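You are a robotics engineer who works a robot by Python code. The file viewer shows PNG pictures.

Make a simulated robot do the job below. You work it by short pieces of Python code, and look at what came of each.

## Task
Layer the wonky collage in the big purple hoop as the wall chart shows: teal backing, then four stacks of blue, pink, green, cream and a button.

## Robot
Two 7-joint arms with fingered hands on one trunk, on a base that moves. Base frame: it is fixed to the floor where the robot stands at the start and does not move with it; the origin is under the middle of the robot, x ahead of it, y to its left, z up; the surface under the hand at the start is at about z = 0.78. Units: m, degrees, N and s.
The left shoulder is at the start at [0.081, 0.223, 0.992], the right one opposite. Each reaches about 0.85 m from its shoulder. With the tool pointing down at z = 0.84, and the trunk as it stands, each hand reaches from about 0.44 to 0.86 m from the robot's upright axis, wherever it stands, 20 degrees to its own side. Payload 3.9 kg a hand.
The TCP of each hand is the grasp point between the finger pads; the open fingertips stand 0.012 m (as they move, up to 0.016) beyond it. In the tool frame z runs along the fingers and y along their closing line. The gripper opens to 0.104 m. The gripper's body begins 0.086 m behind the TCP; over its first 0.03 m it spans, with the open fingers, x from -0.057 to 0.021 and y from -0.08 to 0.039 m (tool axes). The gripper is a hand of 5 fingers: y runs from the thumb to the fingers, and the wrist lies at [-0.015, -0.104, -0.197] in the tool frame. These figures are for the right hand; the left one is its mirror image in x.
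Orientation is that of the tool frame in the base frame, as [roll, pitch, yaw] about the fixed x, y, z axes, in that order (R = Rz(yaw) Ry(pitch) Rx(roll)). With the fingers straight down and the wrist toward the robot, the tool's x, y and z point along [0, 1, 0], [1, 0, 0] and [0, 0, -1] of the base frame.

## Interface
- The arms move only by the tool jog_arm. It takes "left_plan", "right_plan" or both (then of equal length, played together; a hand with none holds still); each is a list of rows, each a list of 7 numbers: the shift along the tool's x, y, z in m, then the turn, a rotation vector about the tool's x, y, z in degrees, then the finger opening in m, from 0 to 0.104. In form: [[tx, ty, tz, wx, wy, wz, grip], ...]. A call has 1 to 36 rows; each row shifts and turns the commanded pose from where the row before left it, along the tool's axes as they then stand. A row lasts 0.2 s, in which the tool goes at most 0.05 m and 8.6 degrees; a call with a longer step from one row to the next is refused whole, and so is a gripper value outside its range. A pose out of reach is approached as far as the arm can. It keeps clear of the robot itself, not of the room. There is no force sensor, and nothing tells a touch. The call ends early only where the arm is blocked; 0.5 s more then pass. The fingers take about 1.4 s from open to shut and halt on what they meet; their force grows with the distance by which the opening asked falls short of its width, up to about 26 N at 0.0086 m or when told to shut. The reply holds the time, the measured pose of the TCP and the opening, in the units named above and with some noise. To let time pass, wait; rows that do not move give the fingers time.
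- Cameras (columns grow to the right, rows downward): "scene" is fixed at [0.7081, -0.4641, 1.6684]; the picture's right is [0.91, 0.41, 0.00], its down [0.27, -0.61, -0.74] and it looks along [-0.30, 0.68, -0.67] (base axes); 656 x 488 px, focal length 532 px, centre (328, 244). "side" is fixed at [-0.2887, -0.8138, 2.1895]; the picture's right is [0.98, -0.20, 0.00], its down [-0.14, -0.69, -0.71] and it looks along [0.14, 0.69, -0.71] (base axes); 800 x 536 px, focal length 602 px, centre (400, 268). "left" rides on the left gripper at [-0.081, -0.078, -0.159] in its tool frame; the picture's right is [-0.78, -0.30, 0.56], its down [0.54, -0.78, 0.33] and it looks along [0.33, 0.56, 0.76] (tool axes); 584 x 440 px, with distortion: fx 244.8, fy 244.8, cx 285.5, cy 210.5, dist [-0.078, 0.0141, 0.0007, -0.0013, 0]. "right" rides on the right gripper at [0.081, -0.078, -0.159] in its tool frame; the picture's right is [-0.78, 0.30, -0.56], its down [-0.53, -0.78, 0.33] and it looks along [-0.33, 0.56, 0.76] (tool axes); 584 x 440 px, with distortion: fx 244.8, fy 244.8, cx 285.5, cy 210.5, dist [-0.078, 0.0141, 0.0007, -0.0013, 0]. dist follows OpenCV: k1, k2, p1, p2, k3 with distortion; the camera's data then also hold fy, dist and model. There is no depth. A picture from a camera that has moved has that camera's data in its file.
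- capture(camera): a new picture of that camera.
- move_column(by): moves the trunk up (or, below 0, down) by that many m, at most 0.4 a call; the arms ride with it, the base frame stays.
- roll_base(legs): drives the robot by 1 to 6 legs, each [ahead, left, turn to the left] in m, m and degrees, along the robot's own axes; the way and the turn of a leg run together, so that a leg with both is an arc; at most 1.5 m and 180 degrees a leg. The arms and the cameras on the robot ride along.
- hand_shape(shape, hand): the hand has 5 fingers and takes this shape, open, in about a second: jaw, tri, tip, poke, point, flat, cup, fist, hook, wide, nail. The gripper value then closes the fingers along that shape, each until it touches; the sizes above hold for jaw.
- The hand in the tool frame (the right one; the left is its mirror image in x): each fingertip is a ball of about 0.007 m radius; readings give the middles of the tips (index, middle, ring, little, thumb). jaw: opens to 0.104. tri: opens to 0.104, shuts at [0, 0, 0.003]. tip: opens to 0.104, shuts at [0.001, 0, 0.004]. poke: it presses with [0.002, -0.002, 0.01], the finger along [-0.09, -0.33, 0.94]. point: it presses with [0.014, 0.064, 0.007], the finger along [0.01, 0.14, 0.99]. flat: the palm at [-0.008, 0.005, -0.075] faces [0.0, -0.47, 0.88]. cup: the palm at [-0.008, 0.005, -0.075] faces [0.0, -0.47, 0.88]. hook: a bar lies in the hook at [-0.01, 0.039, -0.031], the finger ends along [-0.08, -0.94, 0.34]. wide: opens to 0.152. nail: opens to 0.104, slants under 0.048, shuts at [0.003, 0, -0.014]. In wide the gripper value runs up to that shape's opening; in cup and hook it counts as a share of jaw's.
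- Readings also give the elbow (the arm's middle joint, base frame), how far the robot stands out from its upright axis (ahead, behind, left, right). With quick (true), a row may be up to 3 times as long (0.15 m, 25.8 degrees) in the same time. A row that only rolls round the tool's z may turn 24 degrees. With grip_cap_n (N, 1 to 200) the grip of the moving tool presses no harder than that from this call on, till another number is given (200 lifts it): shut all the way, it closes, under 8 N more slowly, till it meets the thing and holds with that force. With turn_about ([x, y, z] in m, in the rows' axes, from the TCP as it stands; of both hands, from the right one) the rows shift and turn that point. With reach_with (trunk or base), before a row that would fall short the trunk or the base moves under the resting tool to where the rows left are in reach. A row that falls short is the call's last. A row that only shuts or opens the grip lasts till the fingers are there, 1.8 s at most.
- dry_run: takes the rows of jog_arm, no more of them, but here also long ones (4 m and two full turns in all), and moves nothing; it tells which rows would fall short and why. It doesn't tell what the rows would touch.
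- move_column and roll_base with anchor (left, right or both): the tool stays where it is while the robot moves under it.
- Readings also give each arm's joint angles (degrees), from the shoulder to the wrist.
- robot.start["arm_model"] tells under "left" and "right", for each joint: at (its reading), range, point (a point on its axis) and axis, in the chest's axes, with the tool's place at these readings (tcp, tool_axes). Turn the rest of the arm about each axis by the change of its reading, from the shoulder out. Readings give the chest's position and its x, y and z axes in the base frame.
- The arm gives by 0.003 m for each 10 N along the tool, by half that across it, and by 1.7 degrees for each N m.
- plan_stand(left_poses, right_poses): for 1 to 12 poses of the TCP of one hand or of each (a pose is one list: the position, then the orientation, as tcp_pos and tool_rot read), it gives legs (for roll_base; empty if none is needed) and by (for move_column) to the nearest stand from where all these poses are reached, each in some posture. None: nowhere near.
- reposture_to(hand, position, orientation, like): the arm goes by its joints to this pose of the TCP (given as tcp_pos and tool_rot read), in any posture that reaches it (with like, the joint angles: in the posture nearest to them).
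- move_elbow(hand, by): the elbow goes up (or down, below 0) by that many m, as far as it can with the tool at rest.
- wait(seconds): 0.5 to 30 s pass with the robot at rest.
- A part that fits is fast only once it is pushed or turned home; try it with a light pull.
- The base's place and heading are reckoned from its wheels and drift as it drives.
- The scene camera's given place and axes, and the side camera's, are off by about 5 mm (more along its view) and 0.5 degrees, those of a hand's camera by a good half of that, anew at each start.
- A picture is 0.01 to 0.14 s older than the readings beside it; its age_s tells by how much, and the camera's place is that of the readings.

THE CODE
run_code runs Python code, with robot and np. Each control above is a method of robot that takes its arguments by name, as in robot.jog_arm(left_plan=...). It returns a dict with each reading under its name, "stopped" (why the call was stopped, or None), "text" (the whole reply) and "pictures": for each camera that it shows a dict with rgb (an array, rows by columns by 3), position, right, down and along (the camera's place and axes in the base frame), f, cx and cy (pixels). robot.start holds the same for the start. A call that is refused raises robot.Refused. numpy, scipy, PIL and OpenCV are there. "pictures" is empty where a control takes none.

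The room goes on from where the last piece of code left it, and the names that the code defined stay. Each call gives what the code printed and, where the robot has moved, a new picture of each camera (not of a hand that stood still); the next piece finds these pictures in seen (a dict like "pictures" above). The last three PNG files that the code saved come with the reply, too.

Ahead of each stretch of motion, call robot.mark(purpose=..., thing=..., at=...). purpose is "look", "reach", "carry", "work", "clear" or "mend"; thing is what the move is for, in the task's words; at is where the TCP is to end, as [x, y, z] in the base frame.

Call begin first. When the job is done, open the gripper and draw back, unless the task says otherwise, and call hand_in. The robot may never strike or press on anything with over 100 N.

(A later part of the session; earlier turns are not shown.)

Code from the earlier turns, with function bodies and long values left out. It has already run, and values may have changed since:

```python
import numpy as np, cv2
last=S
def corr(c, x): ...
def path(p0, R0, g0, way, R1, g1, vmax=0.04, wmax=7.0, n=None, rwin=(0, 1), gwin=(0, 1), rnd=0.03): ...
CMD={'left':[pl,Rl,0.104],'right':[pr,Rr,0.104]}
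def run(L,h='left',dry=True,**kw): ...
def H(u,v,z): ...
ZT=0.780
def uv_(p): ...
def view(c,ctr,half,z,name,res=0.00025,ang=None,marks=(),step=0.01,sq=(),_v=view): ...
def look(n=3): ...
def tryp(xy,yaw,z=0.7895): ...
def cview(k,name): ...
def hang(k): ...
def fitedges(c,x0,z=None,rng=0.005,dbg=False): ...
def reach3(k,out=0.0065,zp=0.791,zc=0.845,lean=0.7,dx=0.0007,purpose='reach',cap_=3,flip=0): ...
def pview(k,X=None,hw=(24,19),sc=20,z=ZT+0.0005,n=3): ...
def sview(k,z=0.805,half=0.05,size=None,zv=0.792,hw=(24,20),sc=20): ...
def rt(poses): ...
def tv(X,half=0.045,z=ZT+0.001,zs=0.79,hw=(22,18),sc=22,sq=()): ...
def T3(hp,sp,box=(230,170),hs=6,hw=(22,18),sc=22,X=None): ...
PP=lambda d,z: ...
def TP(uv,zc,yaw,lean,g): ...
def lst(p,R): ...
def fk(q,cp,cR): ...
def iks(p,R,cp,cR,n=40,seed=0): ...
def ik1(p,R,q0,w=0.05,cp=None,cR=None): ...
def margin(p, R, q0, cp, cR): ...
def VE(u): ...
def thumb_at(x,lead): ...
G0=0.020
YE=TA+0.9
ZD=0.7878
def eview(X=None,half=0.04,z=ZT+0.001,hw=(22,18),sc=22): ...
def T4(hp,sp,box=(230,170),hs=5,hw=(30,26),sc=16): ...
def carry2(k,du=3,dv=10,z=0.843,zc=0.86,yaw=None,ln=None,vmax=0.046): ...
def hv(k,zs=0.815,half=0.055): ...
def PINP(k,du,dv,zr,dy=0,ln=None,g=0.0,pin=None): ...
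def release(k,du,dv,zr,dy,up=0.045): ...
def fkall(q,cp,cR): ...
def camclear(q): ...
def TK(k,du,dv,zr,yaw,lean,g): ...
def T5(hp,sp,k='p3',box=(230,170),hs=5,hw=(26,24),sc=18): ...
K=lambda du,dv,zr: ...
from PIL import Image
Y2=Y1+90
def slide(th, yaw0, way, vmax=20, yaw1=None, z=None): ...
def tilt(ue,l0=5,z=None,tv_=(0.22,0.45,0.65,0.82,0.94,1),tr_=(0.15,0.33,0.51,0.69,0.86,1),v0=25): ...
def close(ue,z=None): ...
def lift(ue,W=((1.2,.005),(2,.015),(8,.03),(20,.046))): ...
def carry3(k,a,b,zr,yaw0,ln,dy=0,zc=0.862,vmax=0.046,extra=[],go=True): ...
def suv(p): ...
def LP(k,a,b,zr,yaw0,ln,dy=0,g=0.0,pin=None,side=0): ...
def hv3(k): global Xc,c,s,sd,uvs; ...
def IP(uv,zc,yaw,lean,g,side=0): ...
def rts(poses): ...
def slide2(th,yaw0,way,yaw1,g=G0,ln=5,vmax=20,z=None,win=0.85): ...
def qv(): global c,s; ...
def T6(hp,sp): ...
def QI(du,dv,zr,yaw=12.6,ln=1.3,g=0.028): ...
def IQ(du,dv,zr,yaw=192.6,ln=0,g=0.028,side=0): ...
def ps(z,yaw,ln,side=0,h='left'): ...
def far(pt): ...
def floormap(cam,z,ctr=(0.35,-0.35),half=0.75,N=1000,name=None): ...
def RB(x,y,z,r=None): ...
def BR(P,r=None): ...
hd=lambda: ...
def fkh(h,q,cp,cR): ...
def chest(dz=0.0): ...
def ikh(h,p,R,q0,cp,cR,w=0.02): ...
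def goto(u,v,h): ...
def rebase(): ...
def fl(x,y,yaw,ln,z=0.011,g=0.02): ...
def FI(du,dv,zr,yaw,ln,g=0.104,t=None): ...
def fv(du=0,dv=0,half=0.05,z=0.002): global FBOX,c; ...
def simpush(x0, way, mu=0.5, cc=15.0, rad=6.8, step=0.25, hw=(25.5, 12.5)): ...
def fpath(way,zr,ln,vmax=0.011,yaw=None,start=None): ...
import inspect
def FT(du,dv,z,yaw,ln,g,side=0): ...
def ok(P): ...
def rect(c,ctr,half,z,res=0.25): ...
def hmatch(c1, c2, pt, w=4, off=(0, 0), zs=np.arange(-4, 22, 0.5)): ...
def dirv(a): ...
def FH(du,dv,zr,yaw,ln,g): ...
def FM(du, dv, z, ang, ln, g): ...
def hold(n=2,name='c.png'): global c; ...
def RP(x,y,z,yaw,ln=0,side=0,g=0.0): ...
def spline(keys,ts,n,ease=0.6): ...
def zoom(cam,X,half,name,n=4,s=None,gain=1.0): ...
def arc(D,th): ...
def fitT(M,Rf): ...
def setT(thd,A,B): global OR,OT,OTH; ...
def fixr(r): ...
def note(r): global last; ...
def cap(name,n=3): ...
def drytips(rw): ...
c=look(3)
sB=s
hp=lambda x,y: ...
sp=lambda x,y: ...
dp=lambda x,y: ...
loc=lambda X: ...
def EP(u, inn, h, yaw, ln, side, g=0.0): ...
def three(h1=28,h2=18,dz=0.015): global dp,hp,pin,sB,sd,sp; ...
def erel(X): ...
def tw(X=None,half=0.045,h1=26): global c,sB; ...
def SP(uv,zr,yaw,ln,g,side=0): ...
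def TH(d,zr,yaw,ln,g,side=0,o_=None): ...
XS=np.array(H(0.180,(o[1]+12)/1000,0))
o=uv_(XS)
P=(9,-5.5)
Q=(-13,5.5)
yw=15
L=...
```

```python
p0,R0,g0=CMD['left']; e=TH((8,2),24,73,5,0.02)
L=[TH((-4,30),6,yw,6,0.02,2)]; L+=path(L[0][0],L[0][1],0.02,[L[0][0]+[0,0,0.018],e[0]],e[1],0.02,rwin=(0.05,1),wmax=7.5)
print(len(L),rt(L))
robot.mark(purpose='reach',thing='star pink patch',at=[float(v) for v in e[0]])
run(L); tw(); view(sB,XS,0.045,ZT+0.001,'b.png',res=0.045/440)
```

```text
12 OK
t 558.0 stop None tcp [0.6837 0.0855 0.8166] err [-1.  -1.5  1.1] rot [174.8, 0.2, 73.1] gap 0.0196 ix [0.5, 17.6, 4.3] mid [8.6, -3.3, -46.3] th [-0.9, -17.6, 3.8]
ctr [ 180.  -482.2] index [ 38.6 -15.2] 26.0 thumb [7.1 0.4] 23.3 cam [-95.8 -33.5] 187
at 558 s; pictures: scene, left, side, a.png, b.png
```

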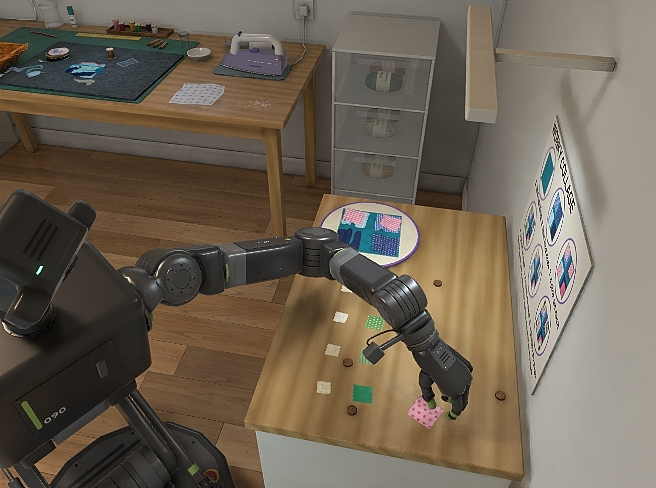

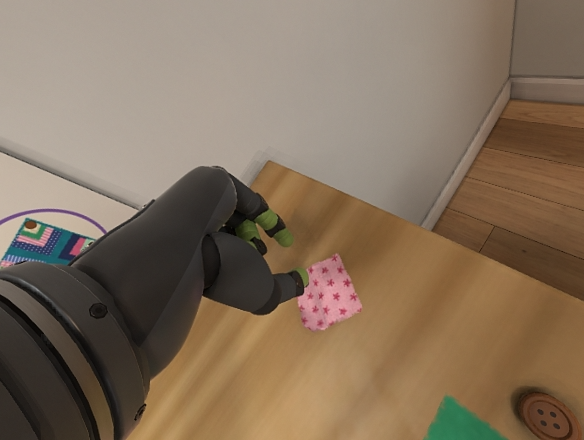

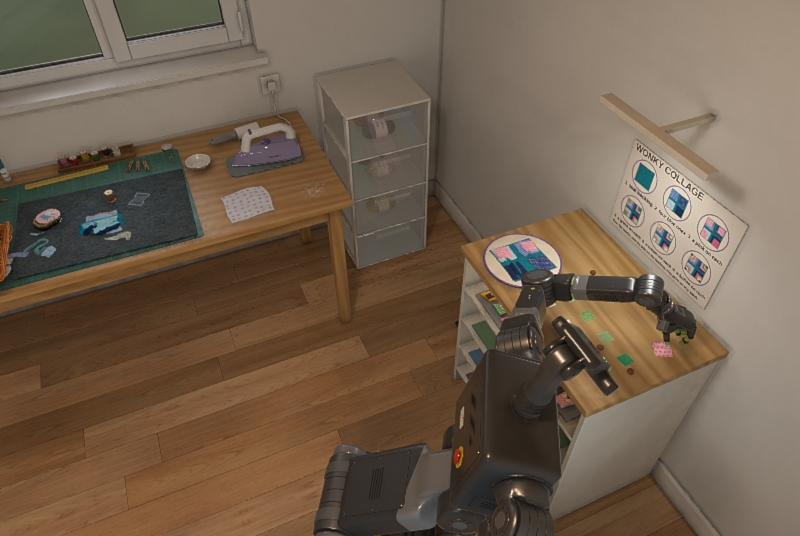

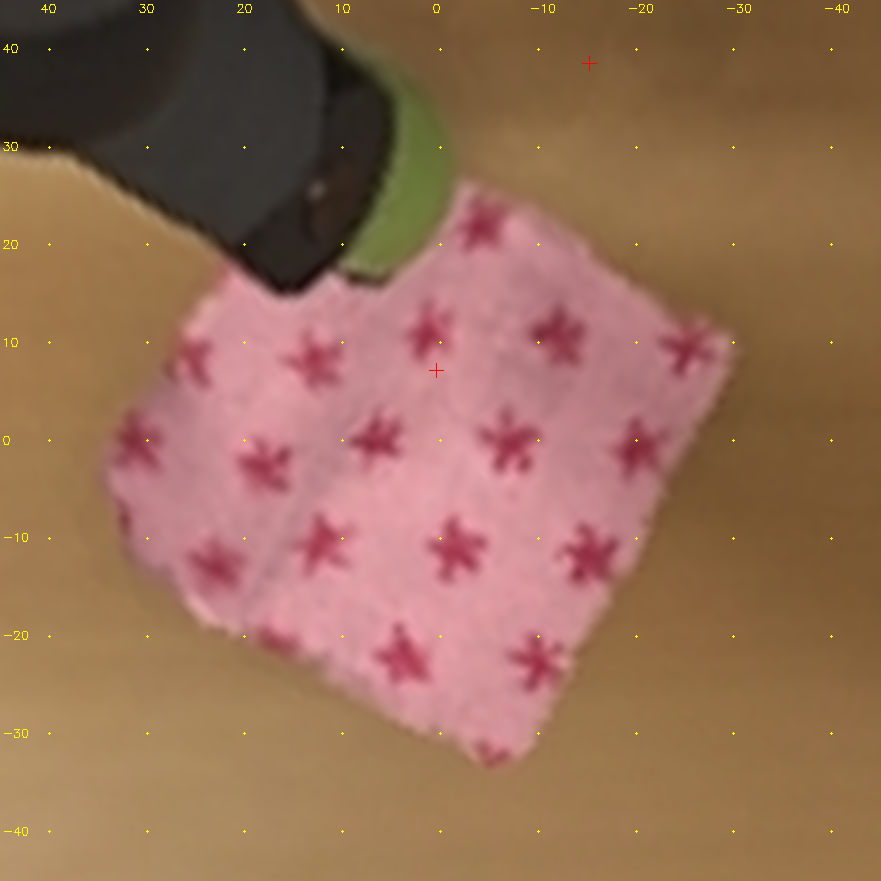

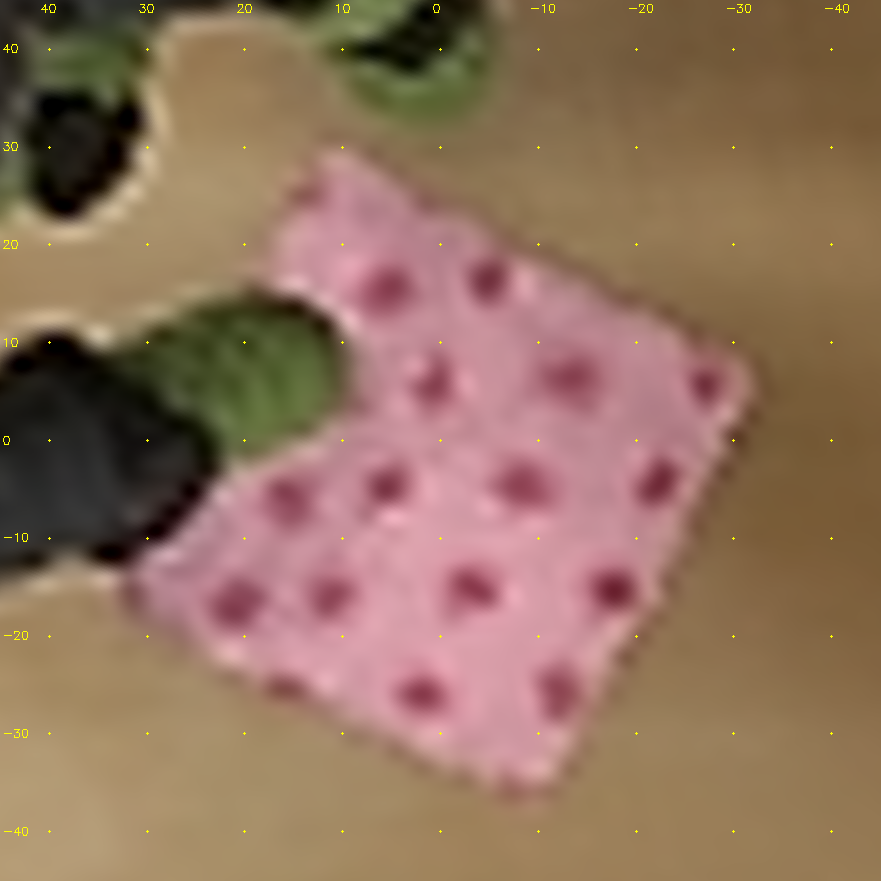

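```python
yw=73
W=[((3,8),23),((-3,21),18),((-6,27.5),11),((-7,31),7.5),((-8,34),4),((-8.3,35),0.8),((-8.3,35),0.8)]
L=[TH(p,z,yw,5,0.02) for p,z in W]
robot.mark(purpose='mend',thing='star pink patch',at=[float(v) for v in L[-1][0]])
run(L); tw(); Image.open('a.png').save('c.png')
L=[TH(p,z,yw,5,0.02) for p,z in [((-8.3,35),6),((-6,31),15),((1,15),18),((6.5,2),16),((7.5,-0.5),15)]]
robot.mark(purpose='reach',thing='star pink patch',at=[float(v) for v in L[-1][0]])
run(L); tw(); view(sB,XS,0.045,ZT+0.001,'b.png',res=0.045/440)
```

```text
t 560.0 stop None tcp [0.6619 0.1161 0.7935] err [-0.1  0.1  1.2] rot [175.1, -0.1, 73.2] gap 0.0202 ix [0.5, 17.6, 4.3] mid [8.6, -3.3, -46.3] th [0.4, -17.8, 3.5]
ctr [ 180.  -482.2] index [22.1 18.9] 3.7 thumb [-8.9 35.7] 1.4 cam [-112.    -0.6] 165
t 561.4 stop None tcp [0.6855 0.0839 0.8063] err [ 0.8 -0.5 -0.2] rot [175.1, -0.1, 73.2] gap 0.0204 ix [0.5, 17.6, 4.3] mid [8.6, -3.3, -46.3] th [-0.7, -17.3, 2.7]
ctr [ 180.  -482.2] index [ 38.8 -17.4] 16.7 thumb [ 7.6 -1.7] 15.3 cam [-95.2 -37. ] 178
at 561 s; pictures: scene, left, side, c.png, a.png, b.png
```

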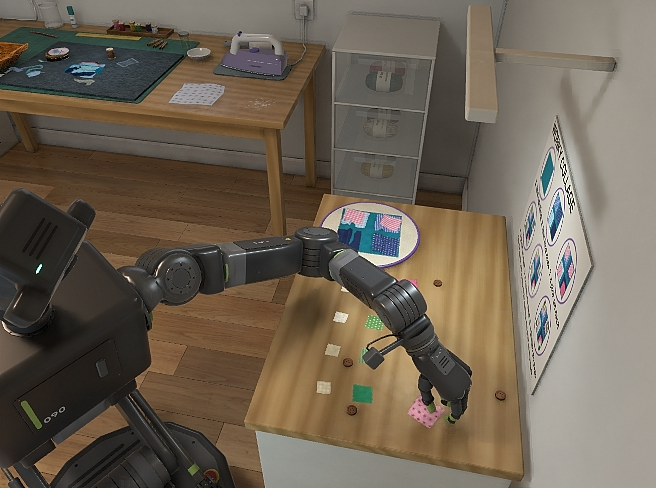

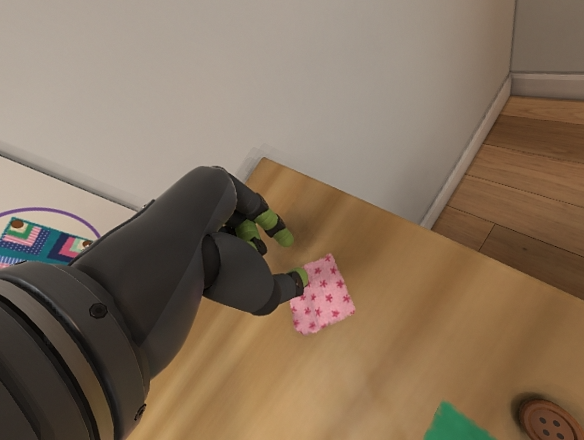

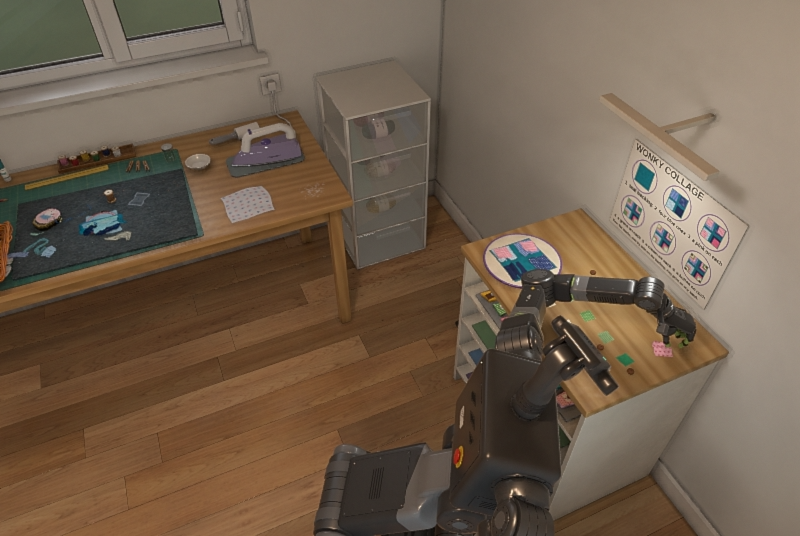

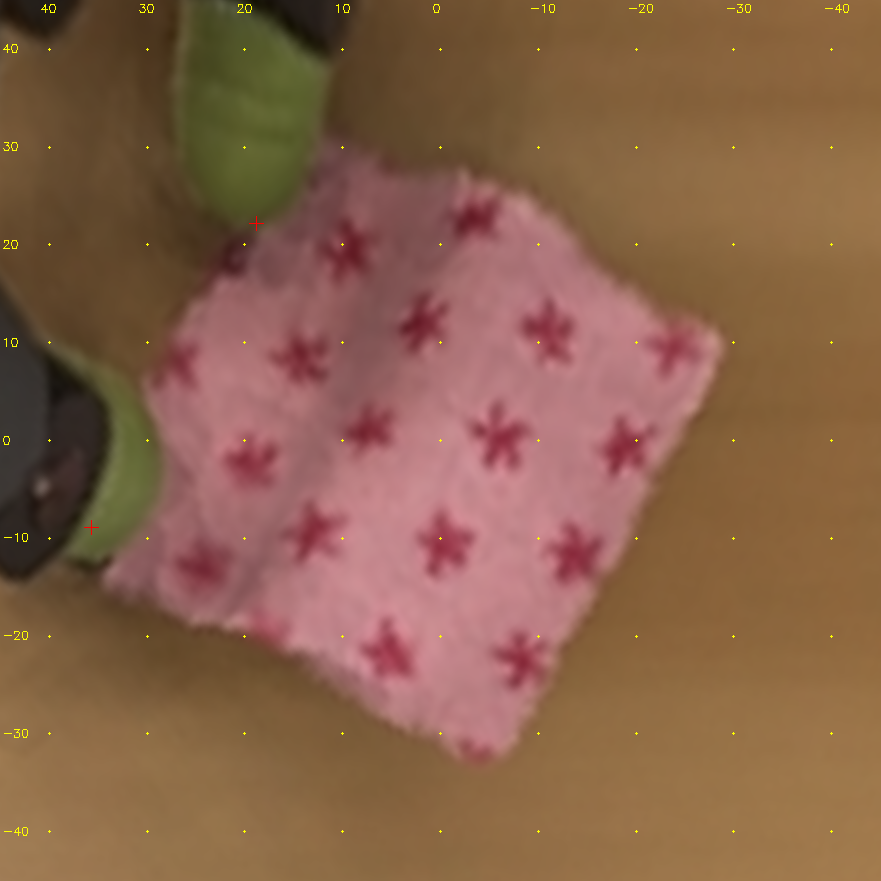

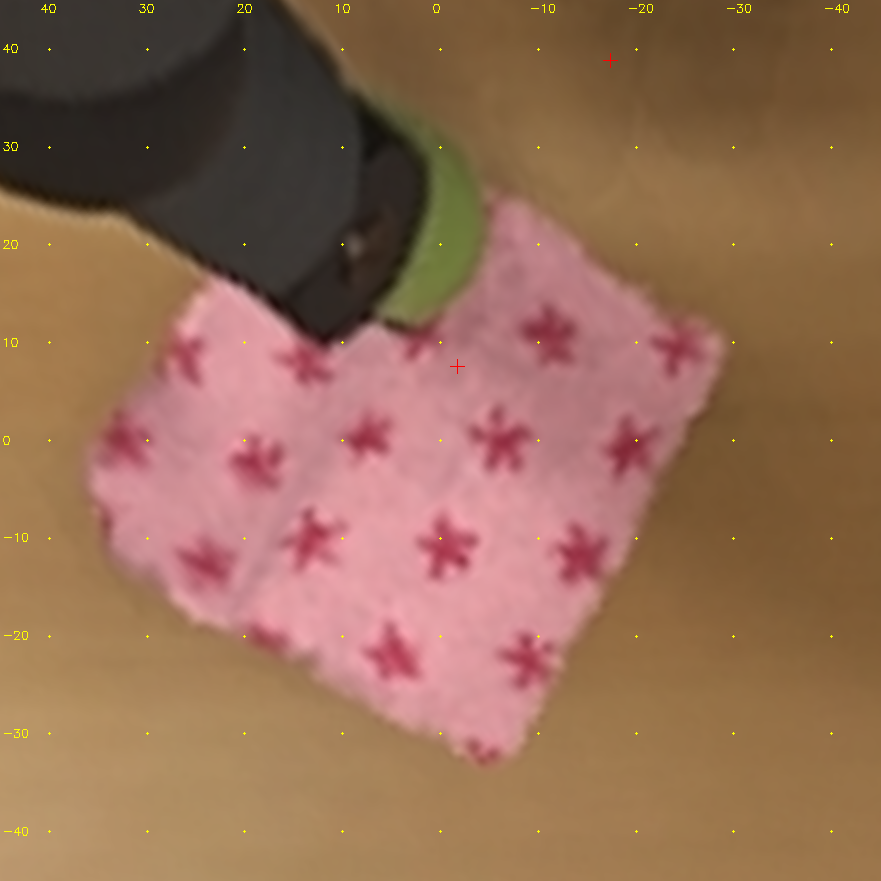

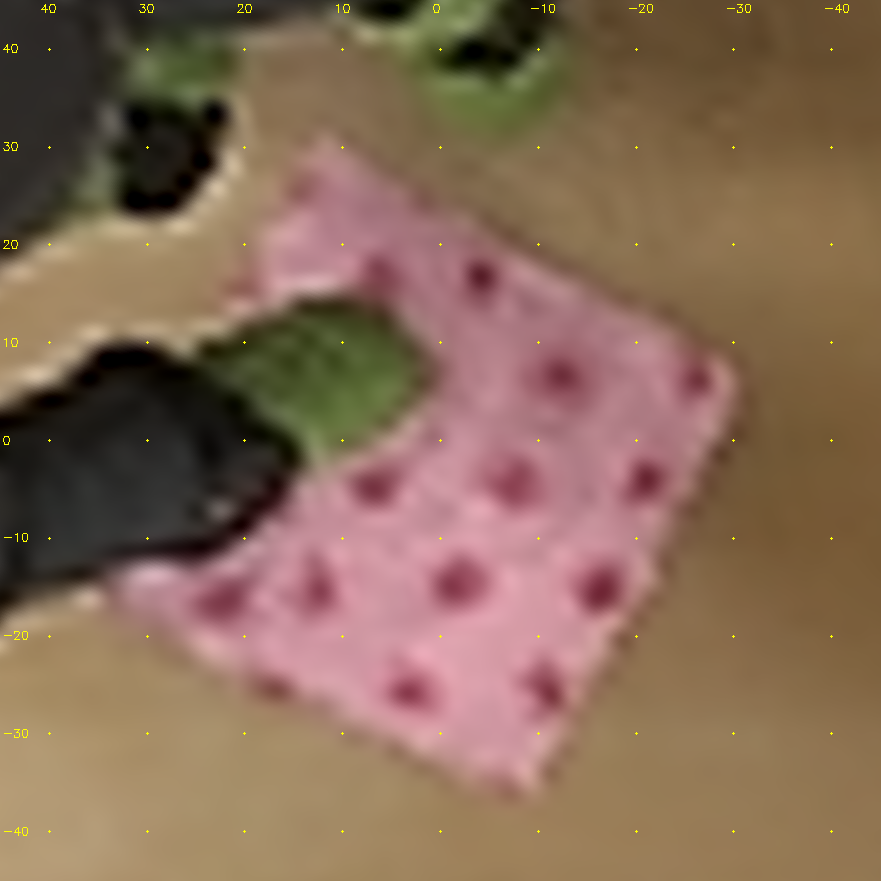

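```python
th=o+[5.9,2.0]; ue=182
def slideT(th,y0,e,y1,n,z=None):
    z=ZD if z is None else z; t=np.arange(1,n+1)/n; s_=0.45*t+0.55*(3*t*t-2*t**3)
    return [TP(np.array(th)+(np.array(e)-th)*k,z,y0+(y1-y0)*k,5,G0) for k in s_]
L=[TP(th,ZD+0.006,74.7,5,G0),TP(th,ZD,74.7,5,G0)]+slideT(th,74.7,(ue,VE(ue)+27),YE,10)
print(rt(L+tilt(ue,v0=27)+close(ue)+lift(ue)))
robot.mark(purpose='carry',thing='star pink patch',at=[float(v) for v in L[-1][0]])
run(L); tw(np.array(H(ue/1000,(VE(ue)+28)/1000,0))); print(last['left_joint angles'],camclear(last['left_joint angles']))
```

```text
OK
t 564.3 stop None tcp [0.6769 0.0192 0.7931] err [-0.2 -1.   0.8] rot [175.2, 0.0, 12.4] gap 0.0212 ix [0.5, 17.6, 4.3] mid [8.6, -3.3, -46.3] th [-0.6, -16.7, 2.4]
ctr [ 182. -534.] index [  1.5 -37.1] 3.2 thumb [ 0.  -2.8] 2.2 cam [-80.9  70.1] 165
[60.1, 54.6, -21.0, 80.6, 91.9, -86.5, -48.5] (80, 70)
at 564 s; pictures: scene, left, side, a.png, b.png
```

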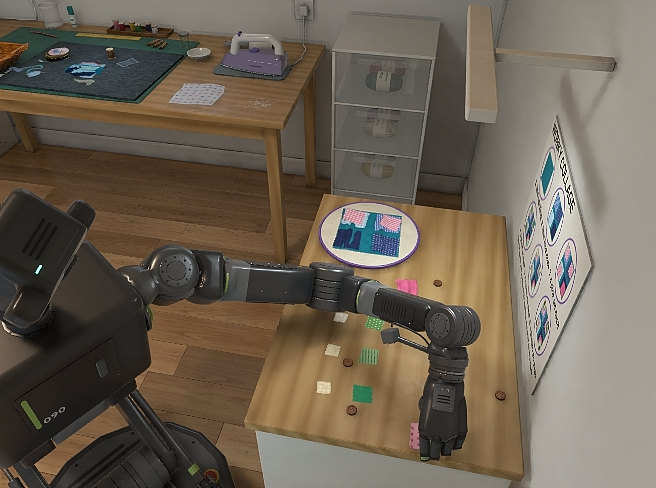

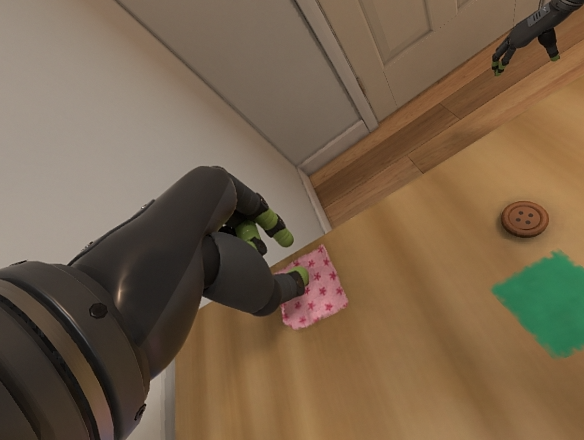

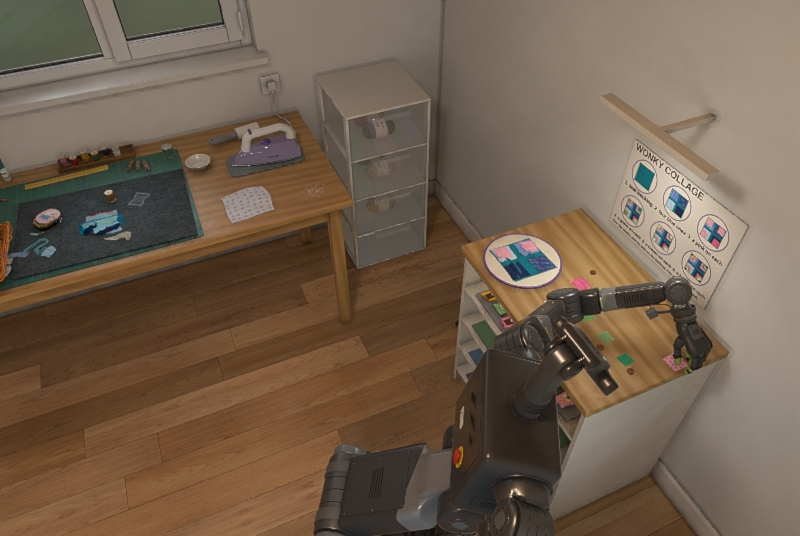

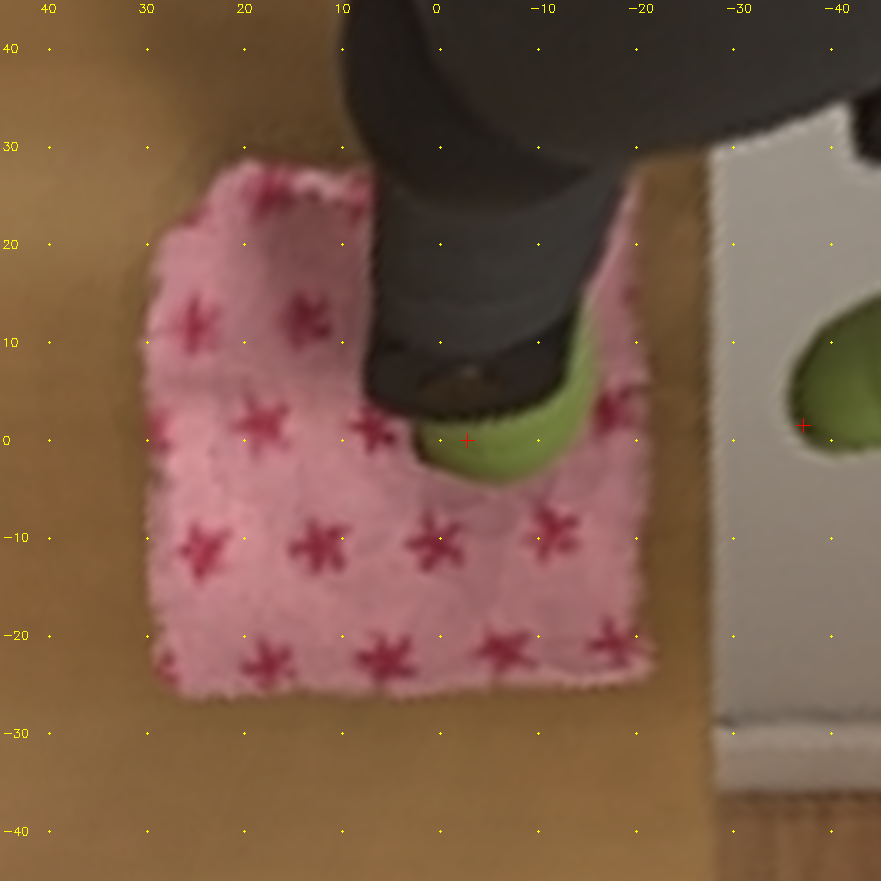

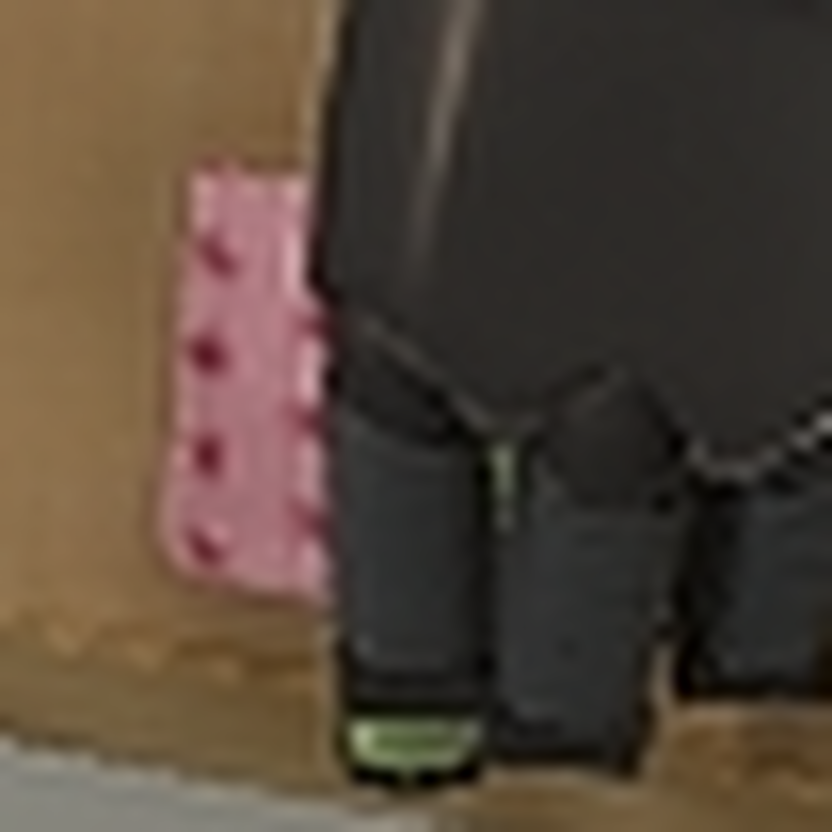

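```python
print(last['left_elbow'])
L=tilt(ue,v0=27)
run(L); c,s=eview(); print(last['left_elbow'])
```

```text
[0.4002, 0.2328, 0.8745]
t 566.1 stop None tcp [ 0.683  -0.0039  0.7785] err [ 1.3 -1.8  0.3] rot [-137.8, 0.0, 12.6] gap 0.0202 ix [0.5, 17.6, 4.3] mid [8.6, -3.3, -46.3] th [0.2, -18.1, 2.9]
Traceback (most recent call last):
  File "code299", line 3, in <module>
    run(L); c,s=eview(); print(last['left_elbow'])
                ~~~~~^^
  File "code180", line 5, in eview
    view(c,X,half,z,'a.png',res=half/440,marks=[th,ix]); scenecrop(s,X,'b.png',hw=hw,sc=sc)
                                                         ~~~~~~~~~^^^^^^^^^^^^^^^^^^^^^^^^^
  File "code37", line 17, in scenecrop
    uv=proj(corr(s,XS),X).round().astype(int); x0,y0=uv[0]-hw[0],uv[1]-hw[1]
            ~~~~^^^^^^
  File "code9", line 4, in corr
    d=dict(c); R=Rot.from_rotvec(x[3:6]).as_matrix()
                 ~~~~~~~~~~~~~~~^^^^^^^^
ValueError: Expected `rot_vec` to have shape (3,) or (N, 3), got (0,)
at 566 s; pictures: scene, left, side, a.png
```

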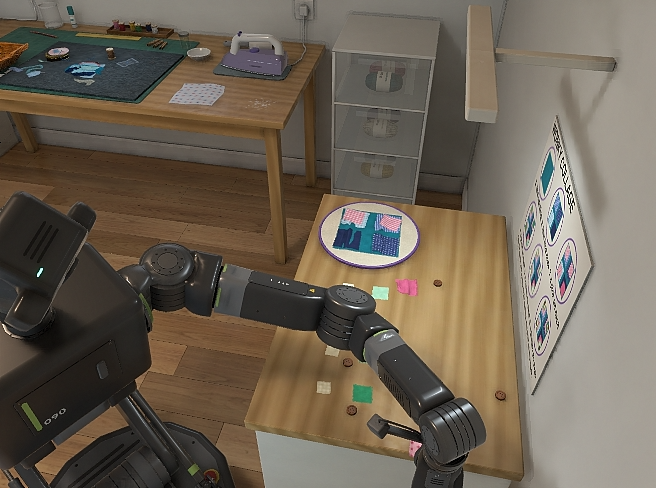

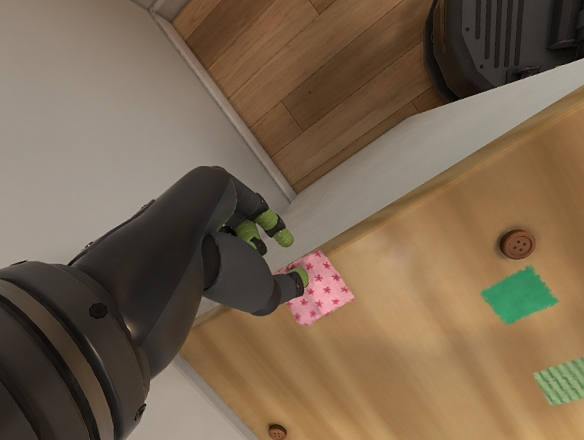

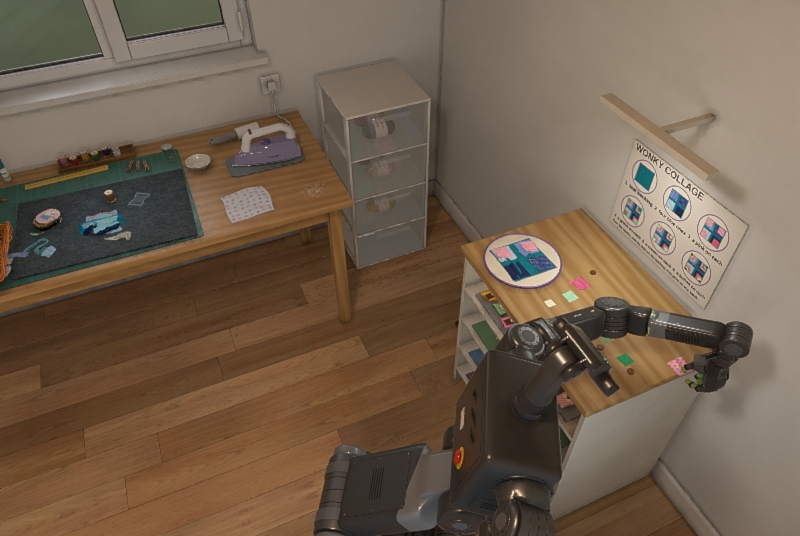

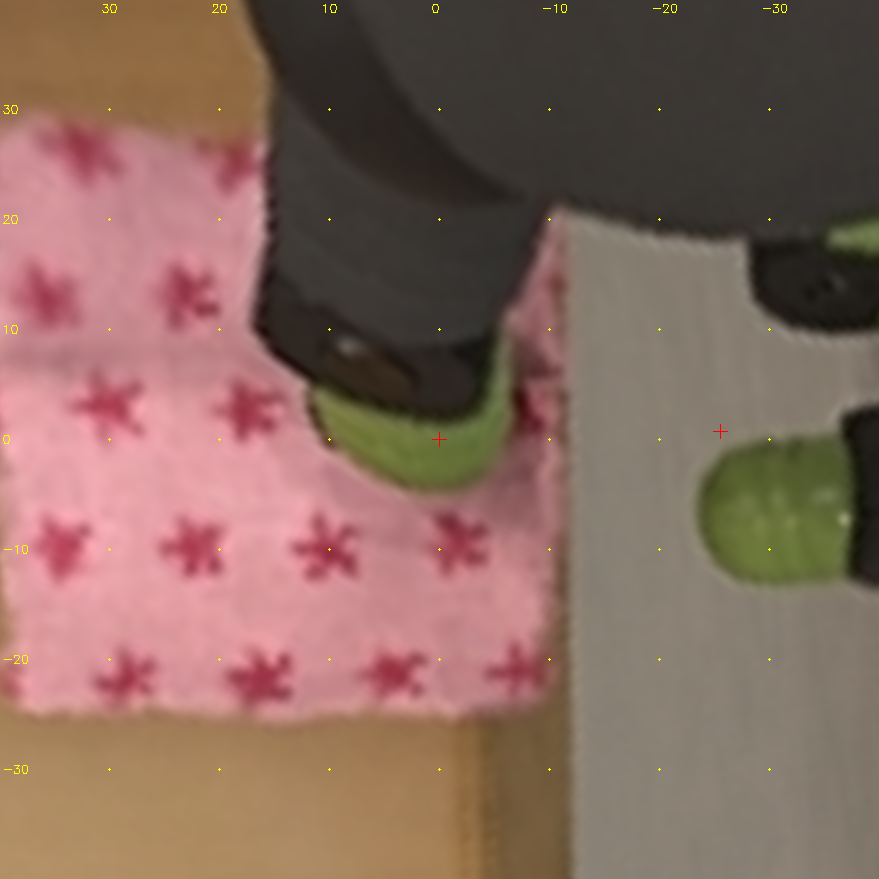

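```python
XT=XS.copy(); XS=np.zeros(7)
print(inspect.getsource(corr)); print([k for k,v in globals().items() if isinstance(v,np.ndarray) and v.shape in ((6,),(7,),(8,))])
def tw(X=None,half=0.045,h1=26):
    global c,sB
    X=XT if X is None else X; c=look(4); tp=[c['tcp']+c['R']@c['tips'][i] for i in (0,4)]
    view(c,X,half,ZT+0.001,'a.png',res=half/440,marks=tp); sB=zoom('scene',np.r_[X[:2],ZT],h1,'b.png')
    o=uv_(X); print('ctr',o,'index',uv_(tp[0])-o,round((tp[0][2]-ZT)*1000-7,1),'thumb',uv_(tp[1])-o,round((tp[1][2]-ZT)*1000-7,1),'cam',uv_(c['position'])-o,round((c['position'][2]-ZT)*1000))
L=close(ue)
robot.mark(purpose='carry',thing='star pink patch',at=[float(v) for v in lift(ue)[-1][0]])
run(L,grip_cap_n=8); hold(3,'c.png'); Image.open('c.png').save('a.png')
run(lift(ue)); hold(3,'c.png'); sd=zoom('side',c['tcp']-[0,0,0.02],18,'b.png',gain=1.3)
```

```text
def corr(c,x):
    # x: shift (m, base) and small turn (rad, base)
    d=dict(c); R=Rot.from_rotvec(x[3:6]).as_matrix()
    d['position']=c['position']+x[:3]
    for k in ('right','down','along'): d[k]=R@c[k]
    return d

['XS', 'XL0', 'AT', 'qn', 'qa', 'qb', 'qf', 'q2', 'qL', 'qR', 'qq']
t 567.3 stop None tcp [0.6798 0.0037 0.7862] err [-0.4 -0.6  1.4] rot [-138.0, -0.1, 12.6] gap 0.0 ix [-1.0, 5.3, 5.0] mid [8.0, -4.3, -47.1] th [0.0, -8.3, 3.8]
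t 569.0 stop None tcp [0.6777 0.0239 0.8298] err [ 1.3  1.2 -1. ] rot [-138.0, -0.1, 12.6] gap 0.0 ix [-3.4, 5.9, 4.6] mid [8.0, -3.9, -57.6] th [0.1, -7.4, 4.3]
at 569 s; pictures: scene, left, side, a.png, c.png, b.png
```

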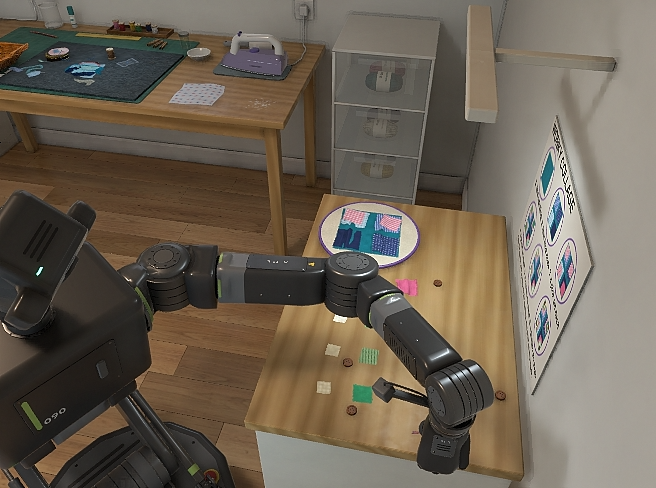

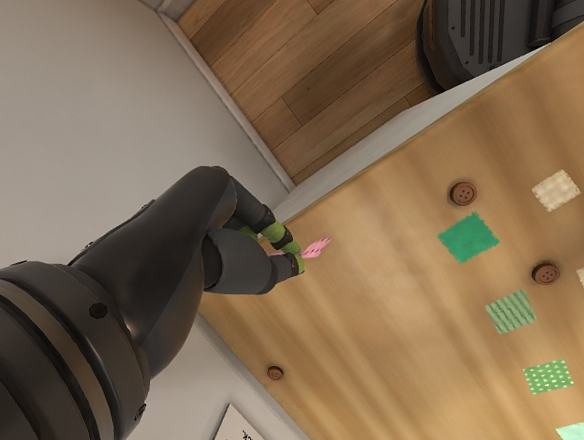

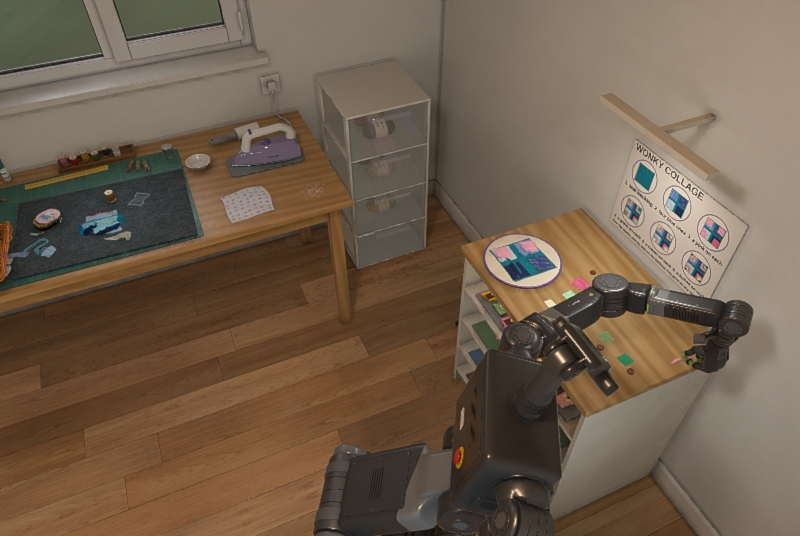

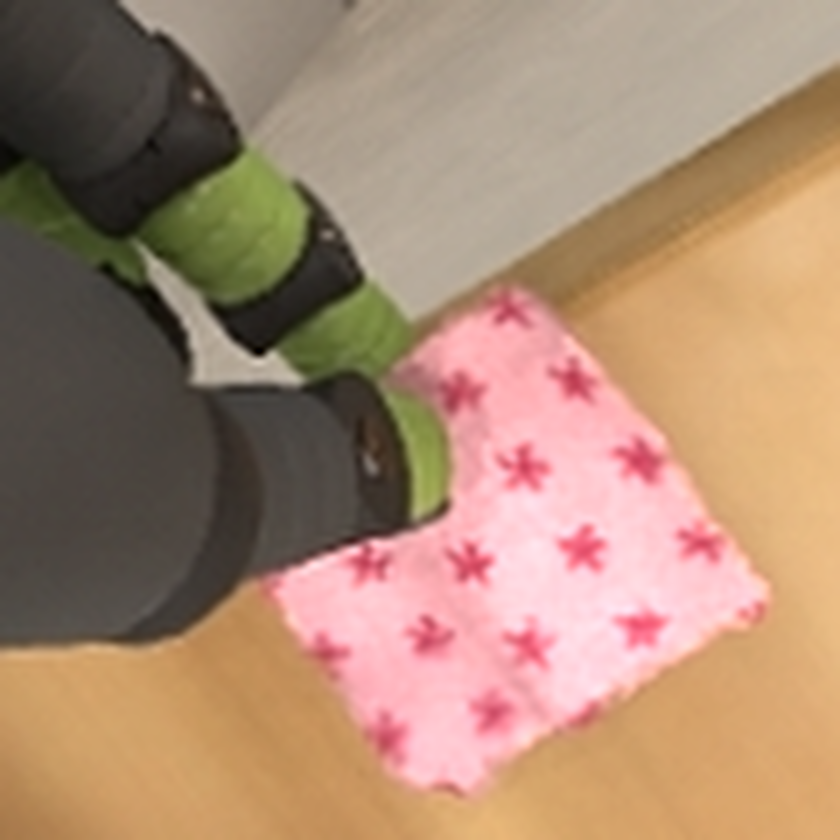

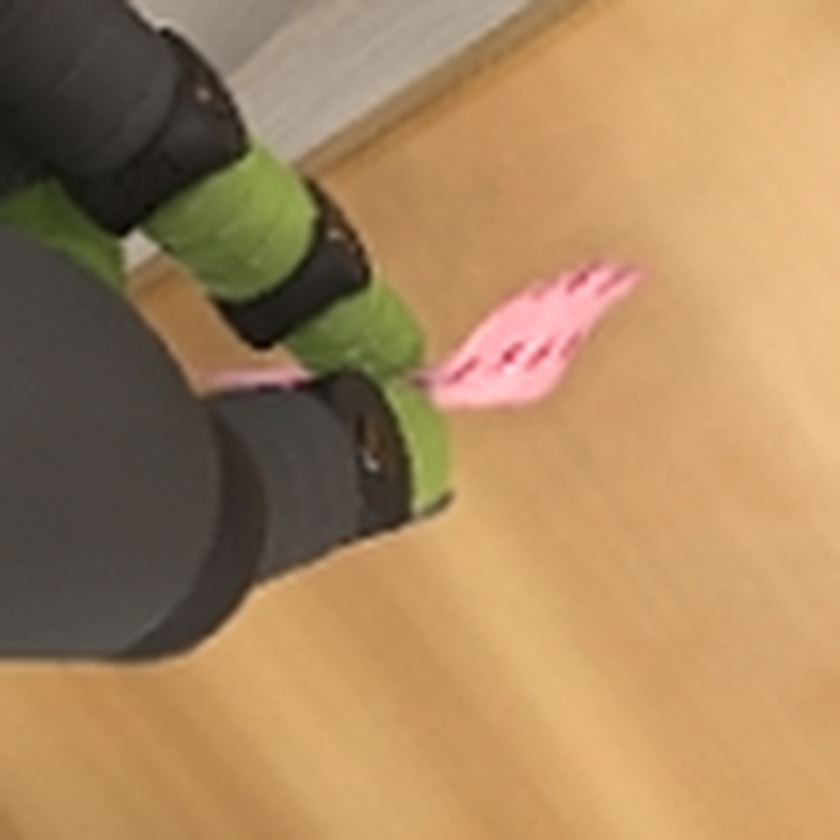

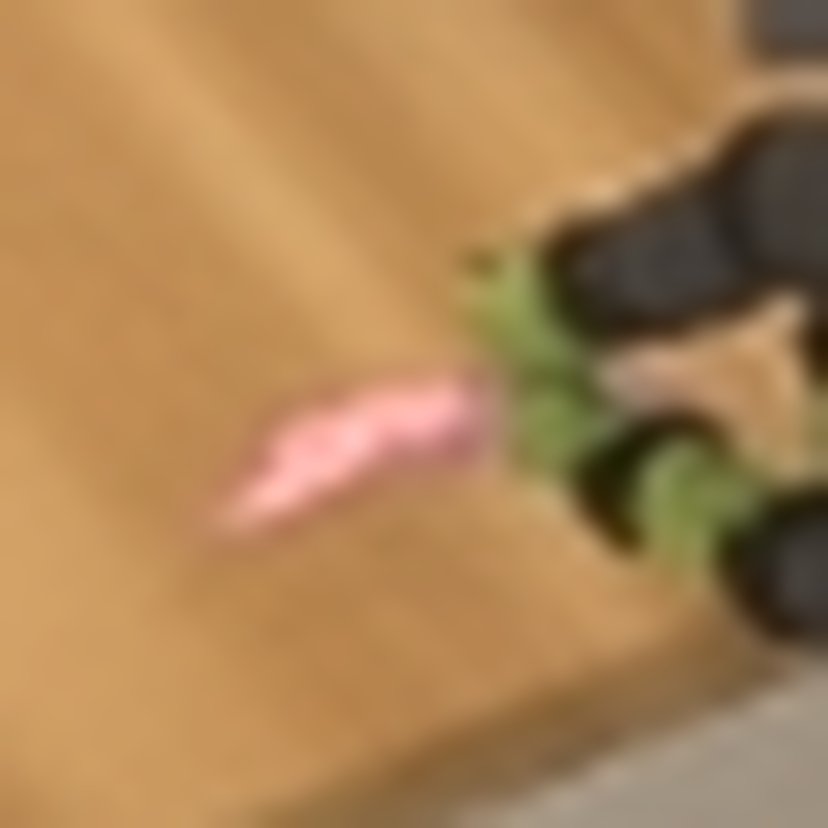

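```python
T=np.array(last['left_fingertips']); PIN=(T[0]+T[4])/2; print(PIN)
k='p4'
robot.mark(purpose='carry',thing='star pink patch',at=[float(v) for v in LP(k,17.5,-1,20.5,Y2,-35)[0]])
carry3(k,-18,0,57,Y2,-35,10); print(last['left_joint angles'],camclear(last['left_joint angles']),last['left_elbow']); hv3(k)
```

```text
[-0.00165 -0.00075  0.00445]
25 OK
t 575.3 stop None tcp [0.4302 0.4845 0.8494] err [ 0.4 -1.  -1.8] rot [-145.0, -0.2, 112.5] gap 0.0 ix [-3.4, 5.9, 4.6] mid [8.2, -1.9, -58.7] th [1.0, -5.4, 3.3]
[98.3, 108.4, -71.6, 64.4, 85.9, -100.3, -2.9] (106, 15) [0.1905, 0.3606, 1.0096]
tcp rel [-14.9   1.   59.2] [98.3, 108.4, -71.6, 64.4, 85.9, -100.3, -2.9]
pinch [-17.7  -1.2  56. ]
at 576 s; pictures: scene, left, side, a.png, c.png, b.png
```

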